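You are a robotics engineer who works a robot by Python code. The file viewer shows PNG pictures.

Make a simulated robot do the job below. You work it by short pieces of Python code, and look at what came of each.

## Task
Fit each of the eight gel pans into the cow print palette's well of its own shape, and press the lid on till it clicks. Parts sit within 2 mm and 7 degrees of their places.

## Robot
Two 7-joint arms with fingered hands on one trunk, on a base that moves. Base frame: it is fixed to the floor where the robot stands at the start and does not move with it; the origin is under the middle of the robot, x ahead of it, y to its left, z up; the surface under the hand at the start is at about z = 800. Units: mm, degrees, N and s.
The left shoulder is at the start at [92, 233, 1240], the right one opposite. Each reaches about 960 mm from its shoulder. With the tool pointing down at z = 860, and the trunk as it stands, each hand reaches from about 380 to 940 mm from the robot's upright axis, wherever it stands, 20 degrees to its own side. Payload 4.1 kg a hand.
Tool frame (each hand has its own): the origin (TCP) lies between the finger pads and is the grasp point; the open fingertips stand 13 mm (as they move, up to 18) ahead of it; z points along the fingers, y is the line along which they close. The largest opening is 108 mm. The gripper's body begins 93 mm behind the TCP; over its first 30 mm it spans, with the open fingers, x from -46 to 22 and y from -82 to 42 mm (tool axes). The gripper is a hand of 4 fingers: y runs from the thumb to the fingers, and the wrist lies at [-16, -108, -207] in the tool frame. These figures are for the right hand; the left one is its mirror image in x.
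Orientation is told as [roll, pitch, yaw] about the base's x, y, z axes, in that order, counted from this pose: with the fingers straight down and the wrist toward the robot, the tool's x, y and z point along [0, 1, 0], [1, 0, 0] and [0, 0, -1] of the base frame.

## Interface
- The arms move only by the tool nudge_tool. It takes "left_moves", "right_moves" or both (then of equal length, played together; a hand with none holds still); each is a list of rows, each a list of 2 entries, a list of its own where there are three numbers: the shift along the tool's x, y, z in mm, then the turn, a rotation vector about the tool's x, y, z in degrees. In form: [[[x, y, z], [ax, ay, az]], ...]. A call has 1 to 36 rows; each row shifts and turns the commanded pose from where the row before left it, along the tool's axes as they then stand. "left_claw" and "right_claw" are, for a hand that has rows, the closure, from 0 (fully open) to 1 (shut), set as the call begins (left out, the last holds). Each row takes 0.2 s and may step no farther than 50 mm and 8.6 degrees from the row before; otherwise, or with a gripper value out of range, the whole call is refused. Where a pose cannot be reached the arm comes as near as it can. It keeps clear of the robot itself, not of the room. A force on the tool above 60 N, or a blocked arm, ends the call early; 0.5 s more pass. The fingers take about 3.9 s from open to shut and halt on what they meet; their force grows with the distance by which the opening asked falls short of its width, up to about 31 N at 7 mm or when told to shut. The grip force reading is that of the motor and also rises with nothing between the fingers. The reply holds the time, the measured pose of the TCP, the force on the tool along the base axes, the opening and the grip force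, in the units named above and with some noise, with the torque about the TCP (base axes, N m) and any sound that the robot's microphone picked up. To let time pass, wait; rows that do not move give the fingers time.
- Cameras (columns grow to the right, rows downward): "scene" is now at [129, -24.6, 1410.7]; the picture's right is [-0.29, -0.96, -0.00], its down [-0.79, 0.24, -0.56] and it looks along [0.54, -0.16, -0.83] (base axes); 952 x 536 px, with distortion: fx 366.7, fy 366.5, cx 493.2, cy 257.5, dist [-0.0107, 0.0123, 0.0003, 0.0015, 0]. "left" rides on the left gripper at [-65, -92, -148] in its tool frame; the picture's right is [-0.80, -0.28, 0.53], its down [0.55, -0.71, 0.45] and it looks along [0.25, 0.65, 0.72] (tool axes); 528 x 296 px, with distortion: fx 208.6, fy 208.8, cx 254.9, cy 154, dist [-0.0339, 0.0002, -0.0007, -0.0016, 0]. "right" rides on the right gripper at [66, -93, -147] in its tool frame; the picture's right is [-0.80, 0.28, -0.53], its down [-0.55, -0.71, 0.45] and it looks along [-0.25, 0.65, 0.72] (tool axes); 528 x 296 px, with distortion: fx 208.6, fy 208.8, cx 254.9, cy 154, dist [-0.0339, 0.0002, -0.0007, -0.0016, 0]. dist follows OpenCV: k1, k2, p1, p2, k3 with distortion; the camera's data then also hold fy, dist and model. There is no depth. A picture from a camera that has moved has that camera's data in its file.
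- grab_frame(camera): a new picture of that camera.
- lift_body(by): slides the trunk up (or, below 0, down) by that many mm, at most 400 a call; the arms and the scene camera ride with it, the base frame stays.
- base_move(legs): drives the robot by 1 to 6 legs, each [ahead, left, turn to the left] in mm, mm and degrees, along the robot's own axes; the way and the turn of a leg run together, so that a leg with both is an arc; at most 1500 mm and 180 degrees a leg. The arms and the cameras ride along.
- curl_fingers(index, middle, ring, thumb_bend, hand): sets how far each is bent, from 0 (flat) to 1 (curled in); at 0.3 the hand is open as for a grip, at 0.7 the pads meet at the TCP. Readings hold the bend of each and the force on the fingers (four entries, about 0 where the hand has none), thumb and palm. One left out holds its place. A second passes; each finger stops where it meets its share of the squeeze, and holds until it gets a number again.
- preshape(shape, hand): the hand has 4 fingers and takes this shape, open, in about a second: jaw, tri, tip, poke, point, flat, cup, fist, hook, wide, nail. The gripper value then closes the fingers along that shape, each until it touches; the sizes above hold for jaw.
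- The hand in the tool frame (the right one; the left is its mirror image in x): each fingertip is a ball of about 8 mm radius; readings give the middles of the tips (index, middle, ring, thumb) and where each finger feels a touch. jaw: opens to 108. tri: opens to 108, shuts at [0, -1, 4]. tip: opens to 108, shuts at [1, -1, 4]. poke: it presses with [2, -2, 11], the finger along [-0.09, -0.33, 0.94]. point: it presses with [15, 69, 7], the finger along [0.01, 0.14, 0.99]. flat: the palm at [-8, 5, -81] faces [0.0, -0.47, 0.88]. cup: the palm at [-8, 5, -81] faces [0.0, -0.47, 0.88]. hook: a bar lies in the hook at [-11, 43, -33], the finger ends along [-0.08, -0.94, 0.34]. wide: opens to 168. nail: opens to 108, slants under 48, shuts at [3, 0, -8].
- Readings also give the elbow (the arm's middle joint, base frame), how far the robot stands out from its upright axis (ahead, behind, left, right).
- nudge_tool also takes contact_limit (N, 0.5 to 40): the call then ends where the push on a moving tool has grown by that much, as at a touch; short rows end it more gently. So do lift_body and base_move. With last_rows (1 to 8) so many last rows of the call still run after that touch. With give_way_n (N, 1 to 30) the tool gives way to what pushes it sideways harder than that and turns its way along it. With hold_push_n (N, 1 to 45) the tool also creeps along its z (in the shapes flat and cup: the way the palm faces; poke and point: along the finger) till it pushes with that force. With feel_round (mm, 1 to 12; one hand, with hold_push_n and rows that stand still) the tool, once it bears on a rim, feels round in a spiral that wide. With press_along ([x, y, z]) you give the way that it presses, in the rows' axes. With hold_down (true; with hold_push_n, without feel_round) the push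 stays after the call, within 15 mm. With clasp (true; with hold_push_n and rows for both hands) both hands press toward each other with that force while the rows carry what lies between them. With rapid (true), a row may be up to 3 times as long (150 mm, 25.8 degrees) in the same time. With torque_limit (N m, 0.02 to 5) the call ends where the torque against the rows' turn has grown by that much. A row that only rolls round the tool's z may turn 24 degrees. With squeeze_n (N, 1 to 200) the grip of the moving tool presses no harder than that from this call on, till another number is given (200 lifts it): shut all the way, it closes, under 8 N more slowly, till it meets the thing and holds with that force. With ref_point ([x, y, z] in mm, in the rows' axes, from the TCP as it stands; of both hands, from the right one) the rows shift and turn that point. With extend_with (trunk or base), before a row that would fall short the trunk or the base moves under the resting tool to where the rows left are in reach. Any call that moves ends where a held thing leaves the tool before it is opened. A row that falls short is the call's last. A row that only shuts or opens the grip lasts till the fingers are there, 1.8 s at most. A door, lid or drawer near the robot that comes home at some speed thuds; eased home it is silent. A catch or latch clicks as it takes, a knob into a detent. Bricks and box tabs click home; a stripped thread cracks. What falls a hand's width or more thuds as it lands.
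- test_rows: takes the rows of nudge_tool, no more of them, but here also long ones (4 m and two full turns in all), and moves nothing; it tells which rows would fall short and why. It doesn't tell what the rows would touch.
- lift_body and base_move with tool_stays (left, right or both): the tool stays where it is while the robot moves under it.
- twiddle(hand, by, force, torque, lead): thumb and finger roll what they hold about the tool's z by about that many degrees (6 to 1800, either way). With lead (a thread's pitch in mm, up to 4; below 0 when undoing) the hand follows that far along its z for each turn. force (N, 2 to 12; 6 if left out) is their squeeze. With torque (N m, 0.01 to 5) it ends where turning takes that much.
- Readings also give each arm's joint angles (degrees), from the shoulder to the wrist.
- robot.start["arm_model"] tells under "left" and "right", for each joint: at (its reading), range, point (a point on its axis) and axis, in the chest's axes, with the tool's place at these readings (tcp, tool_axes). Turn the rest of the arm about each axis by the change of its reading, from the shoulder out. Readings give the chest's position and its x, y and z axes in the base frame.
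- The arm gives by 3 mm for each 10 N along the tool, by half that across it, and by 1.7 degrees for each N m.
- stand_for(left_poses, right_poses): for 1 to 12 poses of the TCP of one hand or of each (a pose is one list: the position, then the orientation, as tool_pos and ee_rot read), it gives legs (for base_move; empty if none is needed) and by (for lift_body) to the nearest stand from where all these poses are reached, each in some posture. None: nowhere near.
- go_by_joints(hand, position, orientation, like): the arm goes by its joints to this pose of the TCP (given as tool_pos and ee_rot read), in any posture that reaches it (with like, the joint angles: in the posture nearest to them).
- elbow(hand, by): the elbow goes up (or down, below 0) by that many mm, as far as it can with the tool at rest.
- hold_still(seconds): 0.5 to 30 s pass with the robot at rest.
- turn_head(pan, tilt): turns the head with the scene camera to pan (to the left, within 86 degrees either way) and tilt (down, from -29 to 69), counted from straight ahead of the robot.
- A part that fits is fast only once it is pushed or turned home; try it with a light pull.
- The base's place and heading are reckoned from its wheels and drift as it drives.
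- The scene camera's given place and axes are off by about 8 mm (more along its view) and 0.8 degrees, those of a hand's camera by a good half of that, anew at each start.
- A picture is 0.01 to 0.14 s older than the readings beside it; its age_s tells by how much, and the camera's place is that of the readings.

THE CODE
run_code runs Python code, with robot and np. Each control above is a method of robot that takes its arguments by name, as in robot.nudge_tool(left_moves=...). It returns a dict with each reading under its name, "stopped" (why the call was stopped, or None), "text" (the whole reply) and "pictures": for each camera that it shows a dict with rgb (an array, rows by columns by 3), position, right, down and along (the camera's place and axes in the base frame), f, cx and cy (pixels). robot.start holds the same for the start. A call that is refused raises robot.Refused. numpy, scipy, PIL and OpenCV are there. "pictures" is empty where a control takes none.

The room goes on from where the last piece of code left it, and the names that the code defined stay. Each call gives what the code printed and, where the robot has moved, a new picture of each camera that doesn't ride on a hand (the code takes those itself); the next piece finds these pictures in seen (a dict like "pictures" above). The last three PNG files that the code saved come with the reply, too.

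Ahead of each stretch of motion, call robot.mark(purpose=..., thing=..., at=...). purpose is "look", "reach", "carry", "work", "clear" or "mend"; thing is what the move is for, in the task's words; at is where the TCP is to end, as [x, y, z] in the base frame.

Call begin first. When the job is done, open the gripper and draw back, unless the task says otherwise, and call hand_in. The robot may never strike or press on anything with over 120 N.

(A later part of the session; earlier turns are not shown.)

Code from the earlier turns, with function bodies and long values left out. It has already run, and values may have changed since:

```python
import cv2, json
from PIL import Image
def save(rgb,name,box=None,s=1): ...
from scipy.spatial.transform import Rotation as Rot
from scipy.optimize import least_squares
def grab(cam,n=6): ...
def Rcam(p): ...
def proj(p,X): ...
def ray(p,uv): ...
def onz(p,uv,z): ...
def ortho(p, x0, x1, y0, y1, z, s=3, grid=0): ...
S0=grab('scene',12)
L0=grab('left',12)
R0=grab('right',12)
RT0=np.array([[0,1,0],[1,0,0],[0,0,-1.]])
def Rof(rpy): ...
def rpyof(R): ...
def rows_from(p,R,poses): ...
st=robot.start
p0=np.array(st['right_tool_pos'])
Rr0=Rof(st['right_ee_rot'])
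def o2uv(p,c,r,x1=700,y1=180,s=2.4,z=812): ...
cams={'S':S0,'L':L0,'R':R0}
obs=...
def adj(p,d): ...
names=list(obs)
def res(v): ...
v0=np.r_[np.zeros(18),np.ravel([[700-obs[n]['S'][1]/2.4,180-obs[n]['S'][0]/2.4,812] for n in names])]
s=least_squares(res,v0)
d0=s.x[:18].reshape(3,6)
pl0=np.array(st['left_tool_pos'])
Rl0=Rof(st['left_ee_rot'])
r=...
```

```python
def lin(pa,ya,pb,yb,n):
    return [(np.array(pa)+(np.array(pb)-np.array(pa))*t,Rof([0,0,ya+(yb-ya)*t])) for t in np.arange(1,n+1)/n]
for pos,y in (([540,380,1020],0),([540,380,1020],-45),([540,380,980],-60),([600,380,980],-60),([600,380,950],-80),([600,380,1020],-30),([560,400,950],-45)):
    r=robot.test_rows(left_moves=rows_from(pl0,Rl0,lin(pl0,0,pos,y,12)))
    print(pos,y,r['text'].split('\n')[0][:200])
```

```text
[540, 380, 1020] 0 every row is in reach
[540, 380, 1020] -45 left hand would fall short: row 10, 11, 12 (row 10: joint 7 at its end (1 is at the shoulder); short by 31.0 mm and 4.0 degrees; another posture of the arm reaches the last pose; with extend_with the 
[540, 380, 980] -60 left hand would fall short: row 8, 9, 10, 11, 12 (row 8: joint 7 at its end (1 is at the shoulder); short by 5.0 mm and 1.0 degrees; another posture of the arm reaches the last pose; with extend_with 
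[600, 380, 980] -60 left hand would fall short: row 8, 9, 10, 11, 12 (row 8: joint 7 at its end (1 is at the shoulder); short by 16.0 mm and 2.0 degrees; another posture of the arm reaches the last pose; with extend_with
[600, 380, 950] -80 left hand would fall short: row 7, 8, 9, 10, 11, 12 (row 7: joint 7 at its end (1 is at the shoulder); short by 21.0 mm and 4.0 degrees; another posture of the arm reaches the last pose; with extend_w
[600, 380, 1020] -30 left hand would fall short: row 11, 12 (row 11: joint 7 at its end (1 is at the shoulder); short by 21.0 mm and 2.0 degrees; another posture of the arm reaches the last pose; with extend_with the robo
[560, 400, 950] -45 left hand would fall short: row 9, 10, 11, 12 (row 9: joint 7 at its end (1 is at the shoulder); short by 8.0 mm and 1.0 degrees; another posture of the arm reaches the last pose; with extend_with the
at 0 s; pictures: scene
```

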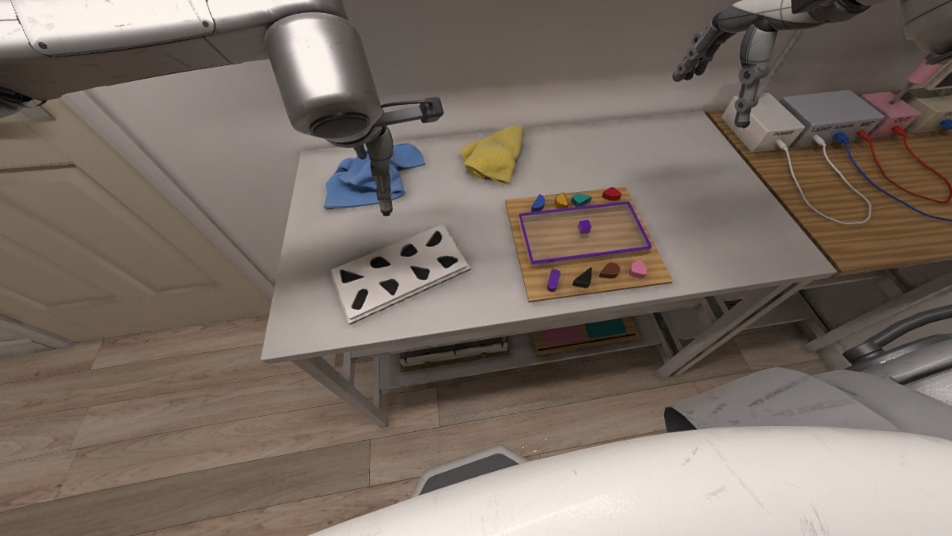

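```python
def mount(p,tp,TR): return TR.T@(p['position']-tp), TR.T@Rcam(p)
mL=mount(L0,pl0,Rl0); mR=mount(R0,p0,Rr0); print(mL,mR)
def fakecam(base,m,tp,TR):
    q=dict(base); q['position']=np.array(tp)+TR@m[0]; q['right'],q['down'],q['along']=(TR@m[1]).T; return q
from scipy.spatial.transform import Slerp
def linR(pa,Ra,pb,Rb,n):
    sl=Slerp([0,1],Rot.from_matrix([Ra,Rb]))
    return [(np.array(pa)+(np.array(pb)-np.array(pa))*t,sl(t).as_matrix()) for t in np.arange(1,n+1)/n]
palc=np.array([[634,-78,805],[517,-101,805],[470,130,805],[587,155,805]])
for pos,rpy in (([480,420,950],[-25,0,-10]),([480,420,980],[-20,0,0]),([500,420,950],[-30,0,0]),([500,420,930],[-20,0,-15]),([520,420,950],[-25,10,0]),([480,420,950],[-15,0,-10])):
    r=robot.test_rows(left_moves=rows_from(pl0,Rl0,linR(pl0,Rl0,pos,Rof(rpy),12)))
    c=fakecam(L0,mL,pos,Rof(rpy))
    print(pos,rpy,r['text'].split('\n')[0][:100],c['position'],proj(c,palc).round().tolist())
LP=([480,420,950],Rof([-25,0,-10]))
for pos in ([560,115,830],[505,100,830],[540,-65,830]):
  for sg in (1,-1):
    poses=linR(p0,Rr0,[430,-300,830],Rof([0,0,30]),6)+linR([430,-300,860],Rof([0,0,30]),pos,Rof([0,0,30]),4)+[(pos,Rof([0,0,30+sg*a])) for a in range(10,200,10)]
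    lp=linR(pl0,Rl0,*LP,6); lp+=[LP]*(len(poses)-6)
    r=robot.test_rows(right_moves=rows_from(p0,Rr0,poses),left_moves=rows_from(pl0,Rl0,lp))
    print(pos,sg,r['text'].split('\n')[0][:300]); print()
```

```text
(array([ -63.88,  -91.24, -147.88]), array([[-0.8 ,  0.55,  0.25],
       [-0.28, -0.71,  0.65],
       [ 0.53,  0.45,  0.72]])) (array([  67.81,  -93.56, -146.9 ]), array([[-0.8 , -0.55, -0.25],
       [ 0.28, -0.7 ,  0.65],
       [-0.54,  0.45,  0.72]]))
[480, 420, 950] [-25, 0, -10] left hand would fall short: row 12 (row 12: joint 7 at its end (1 is at the shoulder); short by 36.0 [ 390.94  440.37 1111.03] [[420.0, 77.0], [479.0, 98.0], [424.0, 161.0], [361.0, 127.0]]
[480, 420, 980] [-20, 0, 0] every row is in reach [ 388.76  410.55 1140.81] [[473.0, 85.0], [541.0, 114.0], [457.0, 183.0], [391.0, 139.0]]
[500, 420, 950] [-30, 0, 0] every row is in reach [ 408.76  438.62 1110.01] [[455.0, 115.0], [516.0, 148.0], [446.0, 206.0], [383.0, 156.0]]
[500, 420, 930] [-20, 0, -15] left hand would fall short: row 11, 12 (row 11: joint 7 at its end (1 is at the shoulder); short by  [ 409.42  434.48 1090.81] [[422.0, 50.0], [488.0, 63.0], [440.0, 138.0], [366.0, 111.0]]
[520, 420, 950] [-25, 10, 0] every row is in reach [ 458.11  424.6  1124.42] [[477.0, 87.0], [538.0, 127.0], [456.0, 194.0], [394.0, 139.0]]
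[480, 420, 950] [-15, 0, -10] left hand would fall short: row 12 (row 12: joint 7 at its end (1 is at the shoulder); short by 12.0 [ 386.07  412.77 1109.38] [[444.0, 40.0], [516.0, 54.0], [451.0, 136.0], [377.0, 106.0]]
[560, 115, 830] 1 left hand would fall short: row 6, 7, 8, 9, 10, 11, 12, 13, 14, 15, 16, 17, 18, 19, 20, 21, 22, 23, 24, 25, 26, 27, 28, 29 (row 6: joint 7 at its end (1 is at the shoulder); short by 36.0 mm and 3.0 degrees; another posture of the arm reaches the last pose; with extend_with the robot looks for a pla

[560, 115, 830] -1 left hand would fall short: row 6, 7, 8, 9, 10, 11, 12, 13, 14, 15, 16, 17, 18, 19, 20, 21, 22, 23, 24, 25, 26, 27, 28, 29 (row 6: joint 7 at its end (1 is at the shoulder); short by 36.0 mm and 3.0 degrees; another posture of the arm reaches the last pose; with extend_with the robot looks for a pla

[505, 100, 830] 1 left hand would fall short: row 6, 7, 8, 9, 10, 11, 12, 13, 14, 15, 16, 17, 18, 19, 20, 21, 22, 23, 24, 25, 26, 27, 28, 29 (row 6: joint 7 at its end (1 is at the shoulder); short by 36.0 mm and 3.0 degrees; another posture of the arm reaches the last pose; with extend_with the robot looks for a pla

[505, 100, 830] -1 left hand would fall short: row 6, 7, 8, 9, 10, 11, 12, 13, 14, 15, 16, 17, 18, 19, 20, 21, 22, 23, 24, 25, 26, 27, 28, 29 (row 6: joint 7 at its end (1 is at the shoulder); short by 36.0 mm and 3.0 degrees; another posture of the arm reaches the last pose; with extend_with the robot looks for a pla

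[540, -65, 830] 1 left hand would fall short: row 6, 7, 8, 9, 10, 11, 12, 13, 14, 15, 16, 17, 18, 19, 20, 21, 22, 23, 24, 25, 26, 27, 28, 29 (row 6: joint 7 at its end (1 is at the shoulder); short by 36.0 mm and 3.0 degrees; another posture of the arm reaches the last pose; with extend_with the robot looks for a pla

[540, -65, 830] -1 left hand would fall short: row 6, 7, 8, 9, 10, 11, 12, 13, 14, 15, 16, 17, 18, 19, 20, 21, 22, 23, 24, 25, 26, 27, 28, 29 (row 6: joint 7 at its end (1 is at the shoulder); short by 36.0 mm and 3.0 degrees; another posture of the arm reaches the last pose; with extend_with the robot looks for a pla
at 0 s; pictures: scene
```

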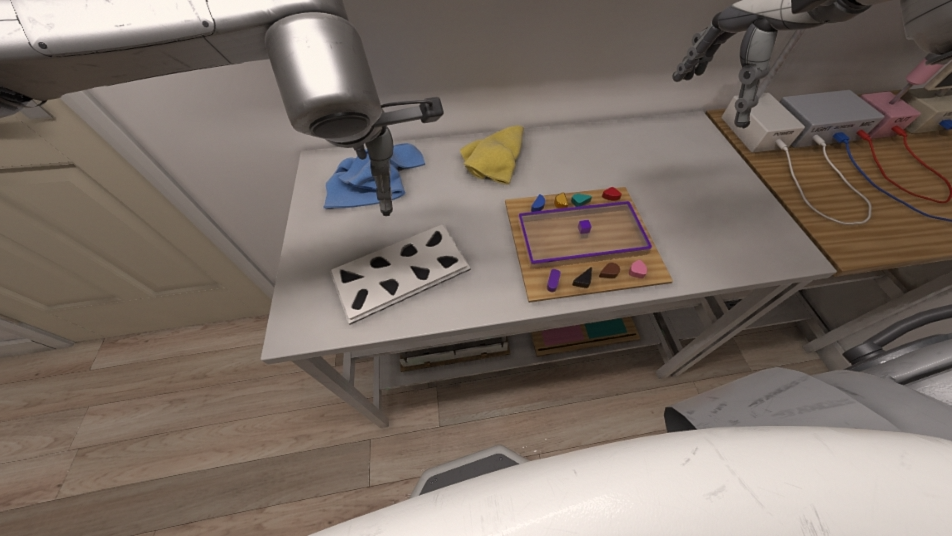

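```python
for LP in (([490,380,930],Rof([-32,0,0])),):
 c=fakecam(L0,mL,*LP); print(c['position'],proj(c,palc).round().tolist())
 for pos in ([560,115,830],[505,100,830],[515,45,830],[540,-65,830]):
  for sg in (1,-1):
    poses=linR(p0,Rr0,[430,-300,830],Rof([0,0,30]),6)+linR([430,-300,860],Rof([0,0,30]),pos,Rof([0,0,30]),4)+[(pos,Rof([0,0,30+sg*a])) for a in range(10,200,10)]
    lp=linR(pl0,Rl0,*LP,6); lp+=[LP]*(len(poses)-6)
    r=robot.test_rows(right_moves=rows_from(p0,Rr0,poses),left_moves=rows_from(pl0,Rl0,lp))
    print(pos,sg,r.get('left hand would fall short'),'|',str(r.get('right hand would fall short'))[:260]); print()
```

```text
[ 398.76  404.19 1089.27] [[438.0, 115.0], [496.0, 149.0], [422.0, 206.0], [361.0, 154.0]]
[560, 115, 830] 1 None | None

[560, 115, 830] -1 None | row 22, 23, 24, 25, 26, 27, 28, 29 (row 22: joint 6, 7 at its end (1 is at the shoulder); short by 1.0 mm and 4.0 degrees; the last pose is in reach with the trunk moved by -250.0 mm; with extend_with the robot looks for a place from which the rows are in reac

[505, 100, 830] 1 None | None

[505, 100, 830] -1 None | row 21, 22, 23, 24, 25, 26, 27, 28, 29 (row 21: joint 6, 7 at its end (1 is at the shoulder); short by 2.0 mm and 11.0 degrees; the last pose is in reach with the trunk moved by -150.0 mm; with extend_with the robot looks for a place from which the rows are in

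[515, 45, 830] 1 None | None

[515, 45, 830] -1 None | row 21, 22, 23, 24, 25, 26, 27, 28, 29 (row 21: joint 6, 7 at its end (1 is at the shoulder); short by 2.0 mm and 11.0 degrees; the last pose is in reach with the trunk moved by -100.0 mm; with extend_with the robot looks for a place from which the rows are in

[540, -65, 830] 1 None | None

[540, -65, 830] -1 None | row 21, 22, 23, 24, 25, 26, 27, 28, 29 (row 21: joint 6, 7 at its end (1 is at the shoulder); short by 1.0 mm and 5.0 degrees; the last pose is in reach with the trunk moved by 100.0 mm; with extend_with the robot looks for a place from which the rows are in r
at 0 s; pictures: scene
```

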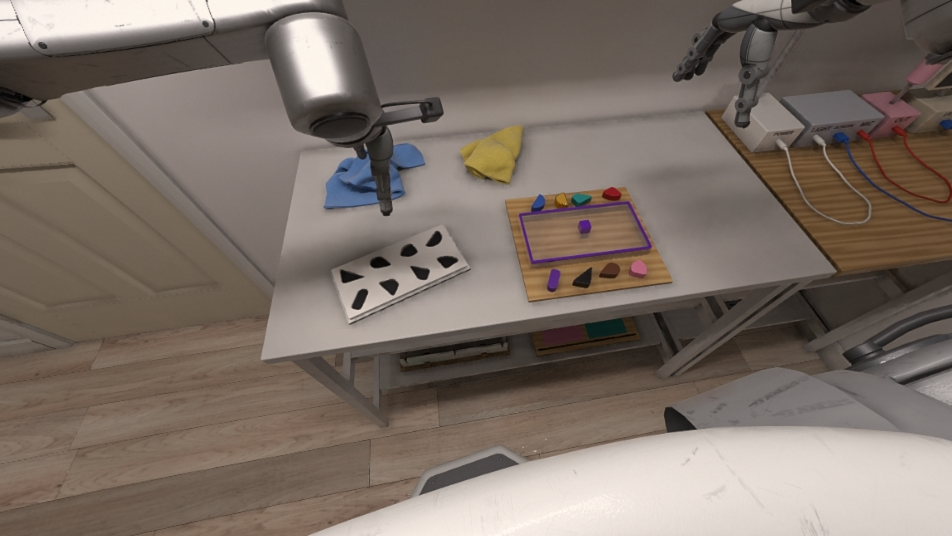

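```python
LOG=[];VIEWS={'S0':S0,'L0':L0,'R0':R0}
last=st
def show(r,h='right'):
    print('t',r['time_s'],'stop',r['stopped'],'| pos',r[h+'_tool_pos'],'rot',r[h+'_ee_rot'],'F',r[h+'_wrist_force'],'M',r[h+'_moment'],'w',r[h+'_gripper_width'],'g',r[h+'_grasp_force'])
    print('   ff',r[h+'_finger forces'],'tips',r[h+'_fingertips'],'j',r[h+'_joint angles'],'el',r[h+'_elbow'],'chest',r['chest position'])
    for k in r:
        if k not in st: print('   ',k,':',r[k])
def rec(r):
    global last
    last=r; LOG.append({k:v for k,v in r.items() if k!='pictures'}); return r
def pose(h='right'): return np.array(last[h+'_tool_pos']),Rof(last[h+'_ee_rot'])
def view(name,cam='right',n=8):
    p=grab(cam,n); p['read']={k:v for k,v in last.items() if k not in('pictures','arm_model')}; VIEWS[name]=p; return p
def ease(pa,Ra,pb,Rb,n):
    sl=Slerp([0,1],Rot.from_matrix([Ra,Rb])); u=np.arange(1,n+1)/n; ts=np.clip(.4*u+.6*(3*u*u-2*u**3),0,1)
    return [(np.array(pa)+(np.array(pb)-np.array(pa))*t,sl(t).as_matrix()) for t in ts]
robot.mark(purpose='reach',thing='purple gel pan',at=[432,-250,815])
r=rec(robot.preshape(shape='tip',hand='right')); show(r)
pr,Rr=pose(); pl,Rl=pose('left')
r=rec(robot.nudge_tool(right_moves=rows_from(pr,Rr,ease(pr,Rr,[468,-400,1000],Rof([0,0,12]),6)),left_moves=rows_from(pl,Rl,ease(pl,Rl,[525,165,965],Rof([-14,0,0]),6)),right_claw=0.62)); show(r); show(r,'left')
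print(r['pictures'].keys())
R1=view('R1');L1=view('L1','left');S1=view('S1','scene')
print(mount(R1,*pose())[0],mount(L1,*pose('left'))[0],S1['position'])
save(R1['rgb'],'r.png',None,3);save(L1['rgb'],'l.png',None,3)
```

```text
t 0.9 stop None | pos [495.9, -473.1, 1108.7] rot [0.2, 0.1, 0.0] F [1.0, -0.4, -0.2] M [0.0, -0.01, 0.01] w 100.1 g 0.0
   ff [0.0, 0.1, 0.1, 0.1, 0.1, 0.0] tips [[0.7, 60.9, 2.4], [-10.1, -4.8, -46.2], [-26.5, -7.2, -57.3], [-7.3, -60.4, 1.9]] j [-5.0, 146.5, -31.2, 128.6, 41.2, 0.6, 93.2] el [114.0, -469.2, 1531.0] chest [3.8, -2.6, 1220.3]
t 3.5 stop None | pos [468.0, -398.6, 999.2] rot [-0.3, 0.0, 12.0] F [-0.2, 0.5, 0.4] M [0.02, -0.03, -0.01] w 40.4 g 0.2
   ff [0.0, 0.1, 0.0, 0.0, 0.1, 0.0] tips [[0.1, 28.0, 3.4], [-8.5, -4.2, -50.3], [-26.4, -7.6, -59.9], [-1.6, -28.7, 3.1]] j [-18.4, 123.6, -15.8, 136.9, 26.7, -20.0, 86.2] el [124.6, -566.3, 1409.2] chest [2.0, -0.5, 1220.5]
    left joints allow a turn about the tool's z of : [30.0, -310.0]
    right joints allow a turn about the tool's z of : [110.0, -140.0]
t 3.5 stop None | pos [524.5, 167.8, 965.9] rot [-14.1, 0.2, 0.3] F [0.0, -1.8, 0.4] M [-0.02, 0.03, -0.01] w 107.8 g 0.1
   ff [0.0, 0.1, 0.1, 0.1, 0.1, 0.0] tips [[-8.4, 61.0, 3.6], [9.9, 62.4, 4.3], [27.3, 62.4, -0.3], [7.5, -61.5, 2.4]] j [65.5, 71.9, -67.0, 127.3, -127.5, 62.0, -95.6] el [315.8, 544.6, 1232.1] chest [2.0, -0.5, 1220.5]
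    left joints allow a turn about the tool's z of : [30.0, -310.0]
    right joints allow a turn about the tool's z of : [110.0, -140.0]
dict_keys([])
[  65.55  -92.23 -147.85] [ -64.25  -93.09 -146.13] [ 128.3  -23.3 1410.8]
at 4 s; pictures: scene, r.png, l.png
```

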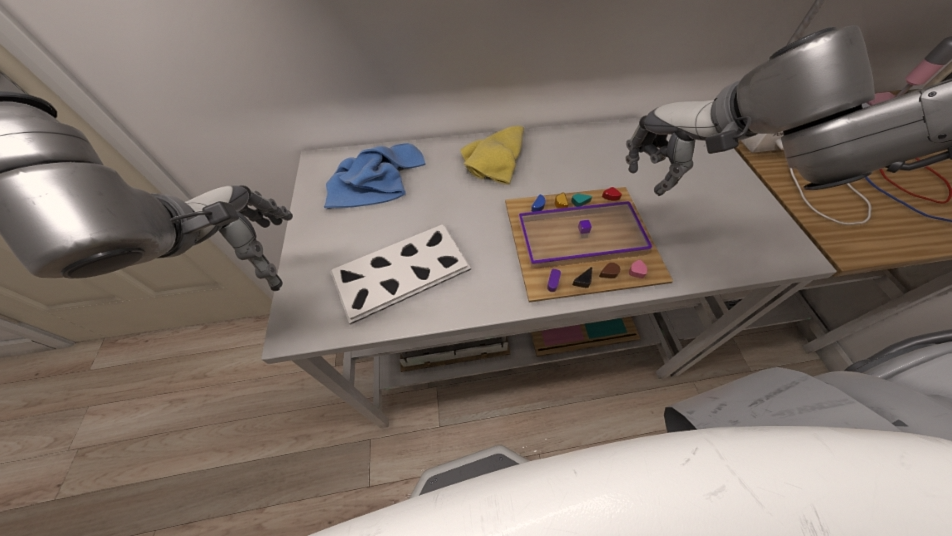

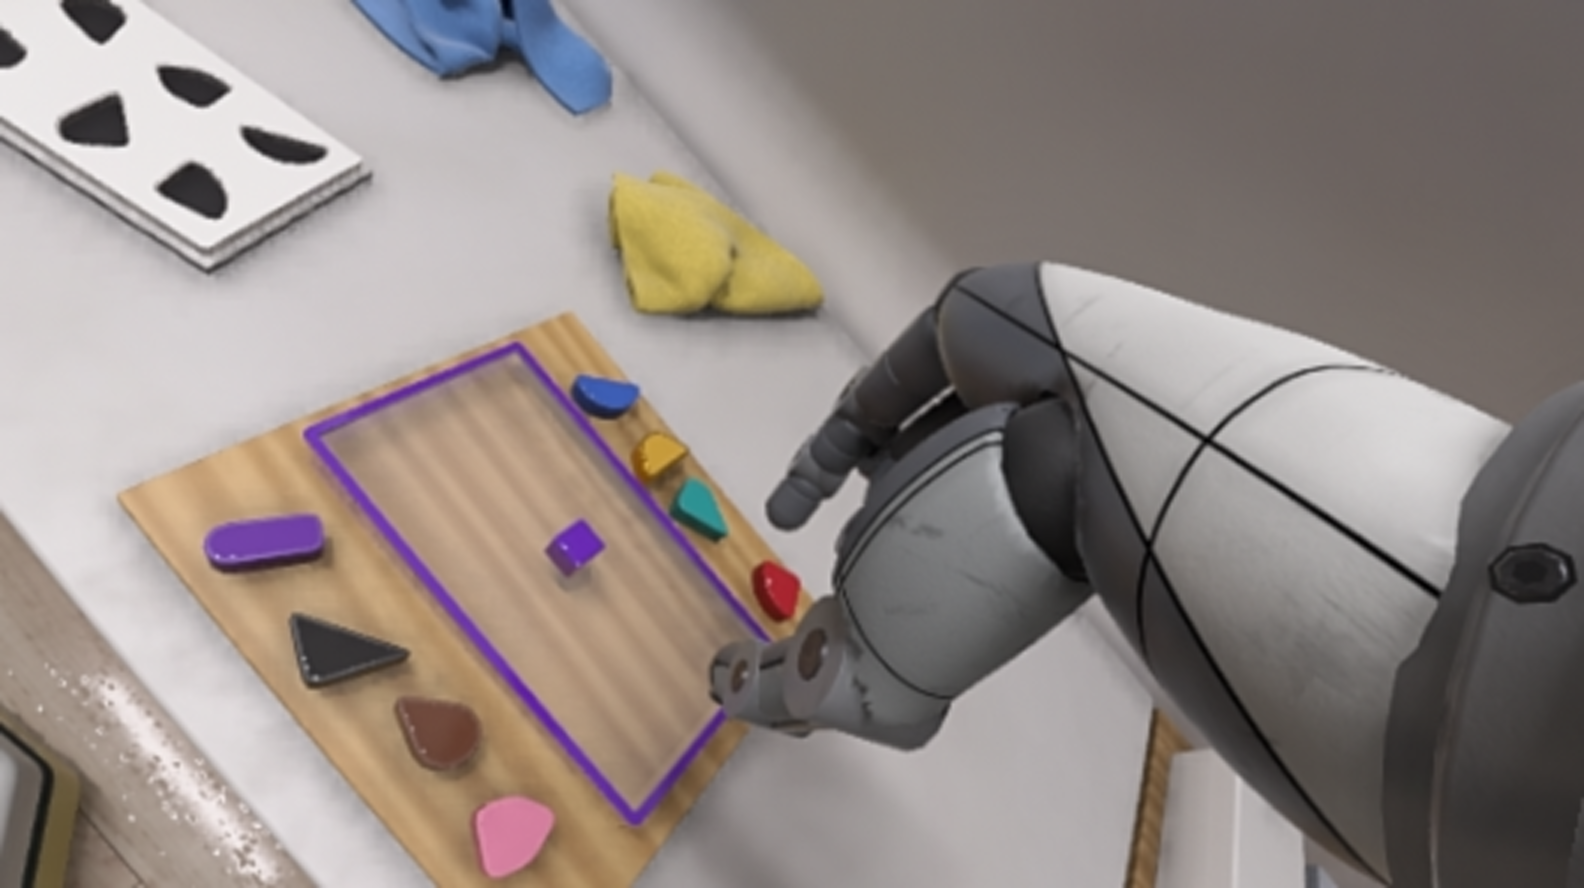

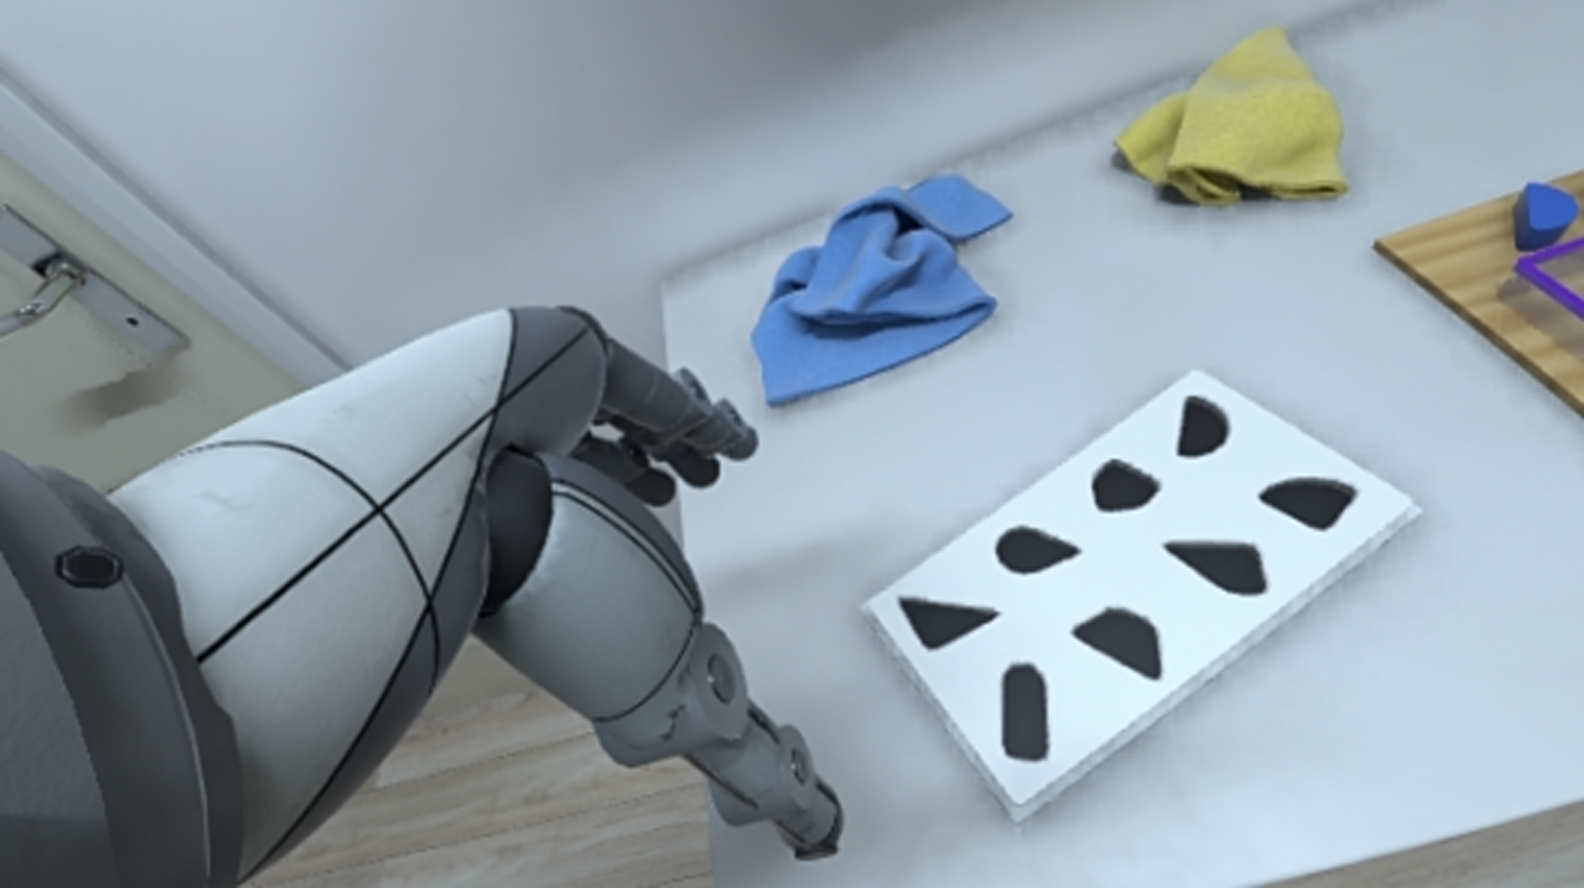

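```python
a=cv2.cvtColor(S0['f32'],cv2.COLOR_RGB2GRAY)[200:330,320:680];b=cv2.cvtColor(S1['f32'],cv2.COLOR_RGB2GRAY)[200:330,320:680]
print(cv2.phaseCorrelate(a,b), np.degrees(Rot.from_matrix(Rcam(S1)@Rcam(S0).T).as_rotvec()), last['robot x, y, heading'],last['chest axes'])
print(last['text'])
save(ortho(L1,460,650,-120,170,805,5,10),'l.png')
save(np.vstack([ortho(R1,570,680,-500,-210,815,5,10),ortho(R1,380,490,-500,-210,815,5,10)]),'r.png')
save(np.vstack([ortho(R0,570,680,-500,-210,815,5,10),ortho(R0,380,490,-500,-210,815,5,10)]),'a.png')
```

```text
((0.29792832242020495, 0.2873260207314132), 0.8896791752473807) [-0.05 -0.03  0.01] [2.7, -1.1, 0.1] [[1.0, 0.0001, -0.0029], [-0.0001, 1.0, 0.0005], [0.0029, -0.0005, 1.0]]
time_s: 3.5
left_tool_pos: [524.5, 167.8, 965.9]
left_ee_rot: [-14.1, 0.2, 0.3]
left_wrist_force: [0.0, -1.8, 0.4]
left_moment: [-0.02, 0.03, -0.01]
left_gripper_width: 107.8
left_grasp_force: 0.1
left_shape: jaw
left_bend: [0.3, 0.3, 0.3, 0.3]
left_finger forces: [0.0, 0.1, 0.1, 0.1, 0.1, 0.0]
left_fingertips: [[-8.4, 61.0, 3.6], [9.9, 62.4, 4.3], [27.3, 62.4, -0.3], [7.5, -61.5, 2.4]]
left_joint angles: [65.5, 71.9, -67.0, 127.3, -127.5, 62.0, -95.6]
left_elbow: [315.8, 544.6, 1232.1]
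right_tool_pos: [468.0, -398.6, 999.2]
right_ee_rot: [-0.3, 0.0, 12.0]
right_wrist_force: [-0.2, 0.5, 0.4]
right_moment: [0.02, -0.03, -0.01]
right_gripper_width: 40.4
right_grasp_force: 0.2
right_shape: tip
right_bend: [0.54, 0.93, 0.95, 0.56]
right_finger forces: [0.0, 0.1, 0.0, 0.0, 0.1, 0.0]
right_fingertips: [[0.1, 28.0, 3.4], [-8.5, -4.2, -50.3], [-26.4, -7.6, -59.9], [-1.6, -28.7, 3.1]]
right_joint angles: [-18.4, 123.6, -15.8, 136.9, 26.7, -20.0, 86.2]
right_elbow: [124.6, -566.3, 1409.2]
left joints allow a turn about the tool's z of: [30.0, -310.0]
right joints allow a turn about the tool's z of: [110.0, -140.0]
trunk travel left (down, up): [-727.0, 213.0]
robot x, y, heading: [2.7, -1.1, 0.1]
stands out: [605.0, 289.0, 614.0, 651.0]
chest position: [2.0, -0.5, 1220.5]
chest axes: [[1.0, 0.0001, -0.0029], [-0.0001, 1.0, 0.0005], [0.0029, -0.0005, 1.0]]
head pan, tilt: [-17.0, 55.5]
at 4 s; pictures: l.png, r.png, a.png
```

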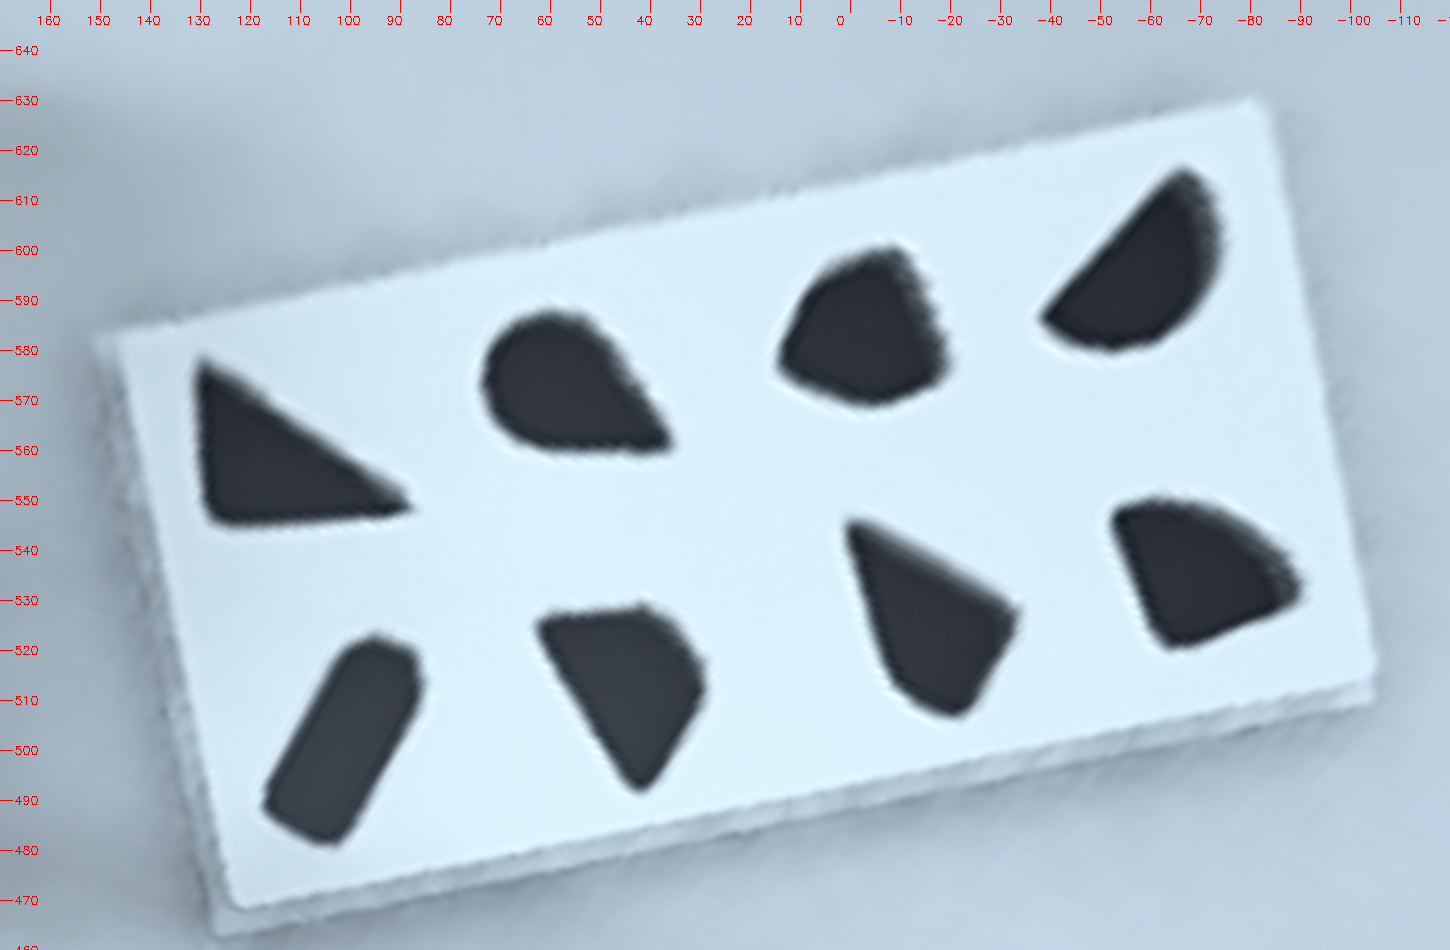

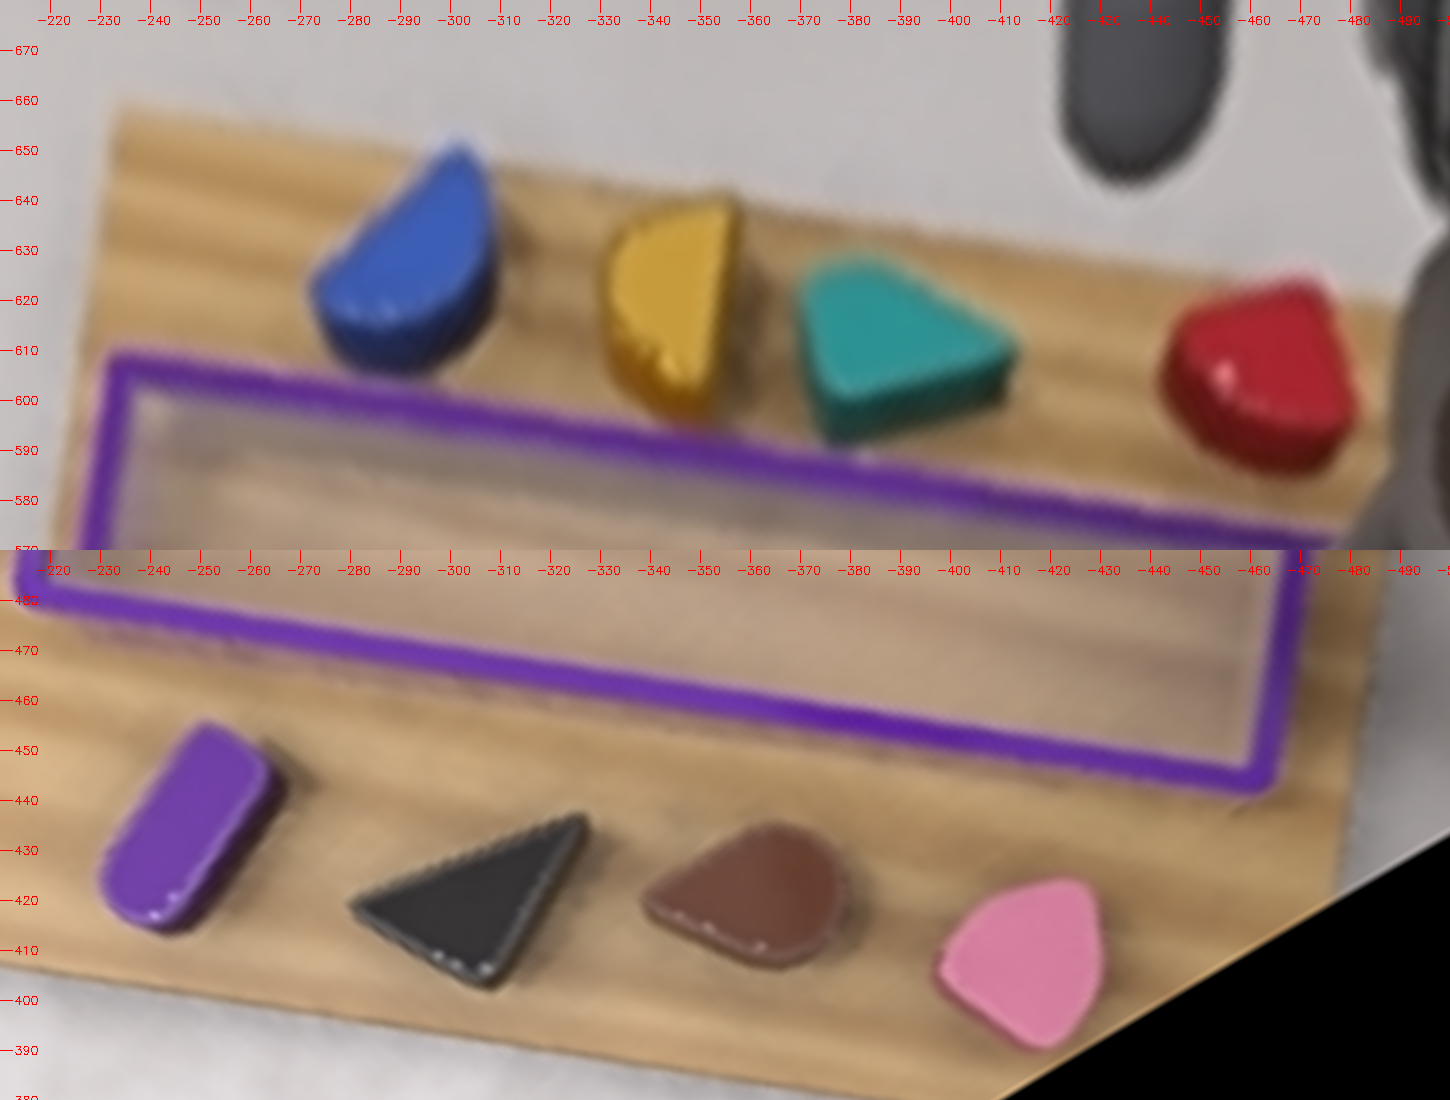

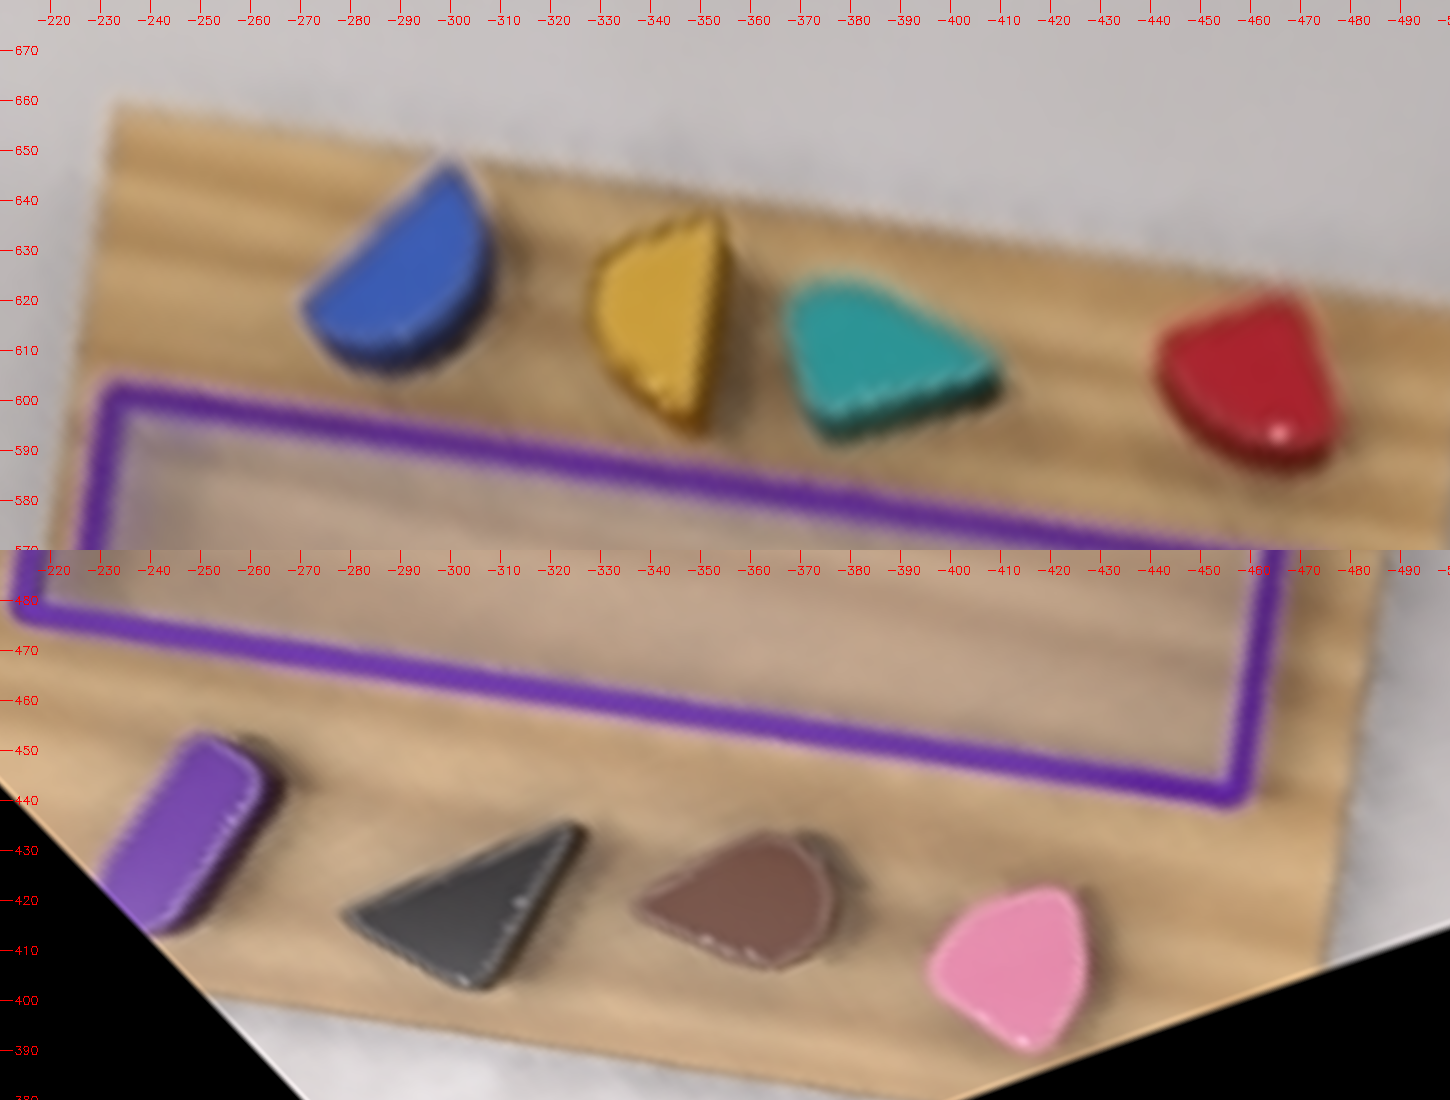

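```python
from scipy import ndimage as ndi
from scipy.spatial import ConvexHull
CAL={'scene':np.zeros(6),'left':np.zeros(6),'right':np.zeros(6)}   # corrections in camera axes
def cor(p,d=None):
    d=CAL[p['cam']] if d is None else d
    if '_R' not in p: p['_R']=Rcam(p)
    R=p['_R']; q=dict(p); M=R@Rot.from_rotvec(np.radians(d[3:])).as_matrix()
    q['position']=p['position']+R@d[:3]; q['right'],q['down'],q['along']=M.T; q.pop('_R'); return q
for k,p,d in (('scene',S0,d0[0]),('left',L0,d0[1]),('right',R0,d0[2])):
    R=Rcam(p); CAL[k]=np.r_[R.T@d[:3],R.T@d[3:]]
NAMES=['black','brown','pink','blue','purple','gold','teal','red']
seed={'black':(557,116),'brown':(573,56),'pink':(584,-4),'blue':(595,-60),'purple':(502,101),'gold':(514,44),'teal':(526,-16),'red':(536,-69)}
def samp(img,uv,order=3):
    uv=np.asarray(uv); sh=uv.shape[:-1]; u=uv.reshape(-1,2)
    if img.ndim==2: return ndi.map_coordinates(img,[u[:,1],u[:,0]],order=order,mode='nearest').reshape(sh)
    return np.stack([samp(img[...,c],uv,order) for c in range(3)],-1)
def resample(P,n):
    Q=np.vstack([P,P[:1]]); s=np.r_[0,np.cumsum(np.linalg.norm(np.diff(Q,axis=0),axis=1))]; t=np.arange(n)/n*s[-1]
    return np.stack([np.interp(t,s,Q[:,i]) for i in range(P.shape[1])],1)
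def centroid(P):
    Q=np.roll(P,-1,0); c=P[:,0]*Q[:,1]-P[:,1]*Q[:,0]; return ((P+Q)*c[:,None]).sum(0)/(3*c.sum()), c.sum()/2
def normals(P,k=1):
    t=np.roll(P,-k,0)-np.roll(P,k,0); n=np.stack([t[:,1],-t[:,0]],1); n/=np.linalg.norm(n,axis=1,keepdims=True)
    return n*np.sign(centroid(P)[1])
im=cv2.cvtColor(ortho(L1,460,650,-120,170,805,5),cv2.COLOR_RGB2GRAY)
cs,_=cv2.findContours((im<140).astype(np.uint8),cv2.RETR_LIST,cv2.CHAIN_APPROX_NONE)
G={'zp':804.5,'zb':799.,'h':15.}
WELL={}
for n,(x,y) in seed.items():
    for c in cs:
        if cv2.pointPolygonTest(c,((170-y)*5.,(650-x)*5.),False)>0:
            c=c[:,0].astype(float); P=np.stack([650-c[:,1]/5,170-c[:,0]/5,np.full(len(c),805.)],1)
            P=onz(cor(L1),proj(L1,P),G['zp'])[:,:2]; WELL[n]=resample(P[ConvexHull(P).vertices],120)
def well_edges(p,n,rng=3.0):
    q=cor(p); P=WELL[n]; X=np.c_[P,np.full(len(P),G['zp'])]
    if (((X-q['position'])@q['along'])/np.linalg.norm(X-q['position'],axis=1)).min()<.45: return None
    uv=proj(q,X); per=np.linalg.norm(np.diff(uv,axis=0),axis=1).sum(); uv=resample(uv,int(per)); N=normals(uv)
    if 'g' not in p: p['g']=cv2.cvtColor(p['f32'],cv2.COLOR_RGB2GRAY)
    g=p['g']; H,W=g.shape; t=np.arange(-rng,rng+.01,.1)
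    pr=samp(g,uv[:,None]+N[:,None]*t[None,:,None])
    lo=pr[:,:8].mean(1); hi=pr[:,-8:].mean(1); out=[]
    ins=(uv[:,0]>4)&(uv[:,0]<W-5)&(uv[:,1]>4)&(uv[:,1]<H-5)
    if 'occ' in p: ins&=samp(p['occ'].astype(np.float32),uv,1)<.01
    if ins.sum()<8: return None
    hm=np.percentile(hi[ins],75)
    for i in np.where(ins)[0]:
        if hi[i]<.75*hm or lo[i]>.42*hi[i] or hi[i]<80: continue
        d=np.gradient(pr[i]); j=d.argmax()
        if j<8 or j>len(t)-9: continue
        w=np.clip(d-.5*d[j],0,None); w[np.abs(np.arange(len(t))-j)>12]=0
        out.append(np.r_[uv[i]+N[i]*(w@t)/w.sum(),N[i]])
    return np.array(out) if len(out)>=8 else None
def sdpoly(P,X):
    A=P[None]; E=(np.roll(P,-1,0)-P)[None]; D=X[:,None]-A
    t=np.clip((D*E).sum(-1)/(E*E).sum(-1),0,1); V=D-t[...,None]*E; d=np.linalg.norm(V,axis=-1); j=d.argmin(1); i=np.arange(len(X))
    e=E[0,j]; s=np.sign((V[i,j,0]*e[:,1]-V[i,j,1]*e[:,0])*centroid(P)[1])
    return d[i,j]*s
for k,p in VIEWS.items():
    o=[]
    for n in NAMES:
        e=well_edges(p,n,4)
        if e is None: o.append('-'); continue
        X=onz(cor(p),e[:,:2],G['zp'])[:,:2]
        f=least_squares(lambda v:sdpoly(WELL[n],X-v[:2])-v[2],np.zeros(3)); o.append(f'{len(e)}:{f.x.round(1)}')
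    print(k,*o)
Image.fromarray(cv2.resize(R1['rgb'][160:296,55:200],None,fx=8,fy=8,interpolation=cv2.INTER_NEAREST)).save('a.png')
```

```text
S0 29:[ 1.8  5.1 -0.5] 23:[1.9 4.5 0. ] 46:[1.9 4.2 0.2] 47:[1.5 3.4 0.2] 53:[1.9 4.6 0. ] 48:[1.6 3.9 0. ] 37:[ 1.3  3.6 -0.2] 50:[1.7 3.1 0.1]
L0 - 40:[1.8 4.5 0.2] 59:[1.7 4.  0.1] 64:[1.4 4.1 0.2] 17:[1.1 4.9 0.4] 63:[1.4 4.3 0.3] 66:[1.2 4.2 0.2] 74:[1.4 3.7 0.2]
R0 - - - 28:[ 2.   1.3 -0.3] - - - -
R1 - 34:[ 4.5  2.7 -0.2] 56:[ 4.7  2.8 -0.1] 59:[ 4.4  3.  -0.2] - 9:[ 6.8  0.6 -3. ] 61:[ 4.3  2.7 -0.1] 60:[ 4.3  2.4 -0.1]
L1 75:[-0.1 -0.  -0.2] 67:[0.1 0.  0. ] 61:[ 0.  -0.   0.1] 60:[ 0.1 -0.1 -0. ] 83:[0. 0. 0.] 81:[ 0. -0. -0.] 81:[ 0.2 -0.   0.1] 76:[ 0.1 -0.1  0. ]
S1 50:[ 2.   5.  -0.3] 43:[ 1.7  4.6 -0. ] 46:[1.8 4.  0. ] 47:[1.4 3.6 0. ] 53:[2.  4.7 0. ] 48:[1.7 4.  0. ] 47:[ 1.4  3.7 -0.1] 49:[ 1.4  3.3 -0.1]
at 4 s; pictures: a.png
```

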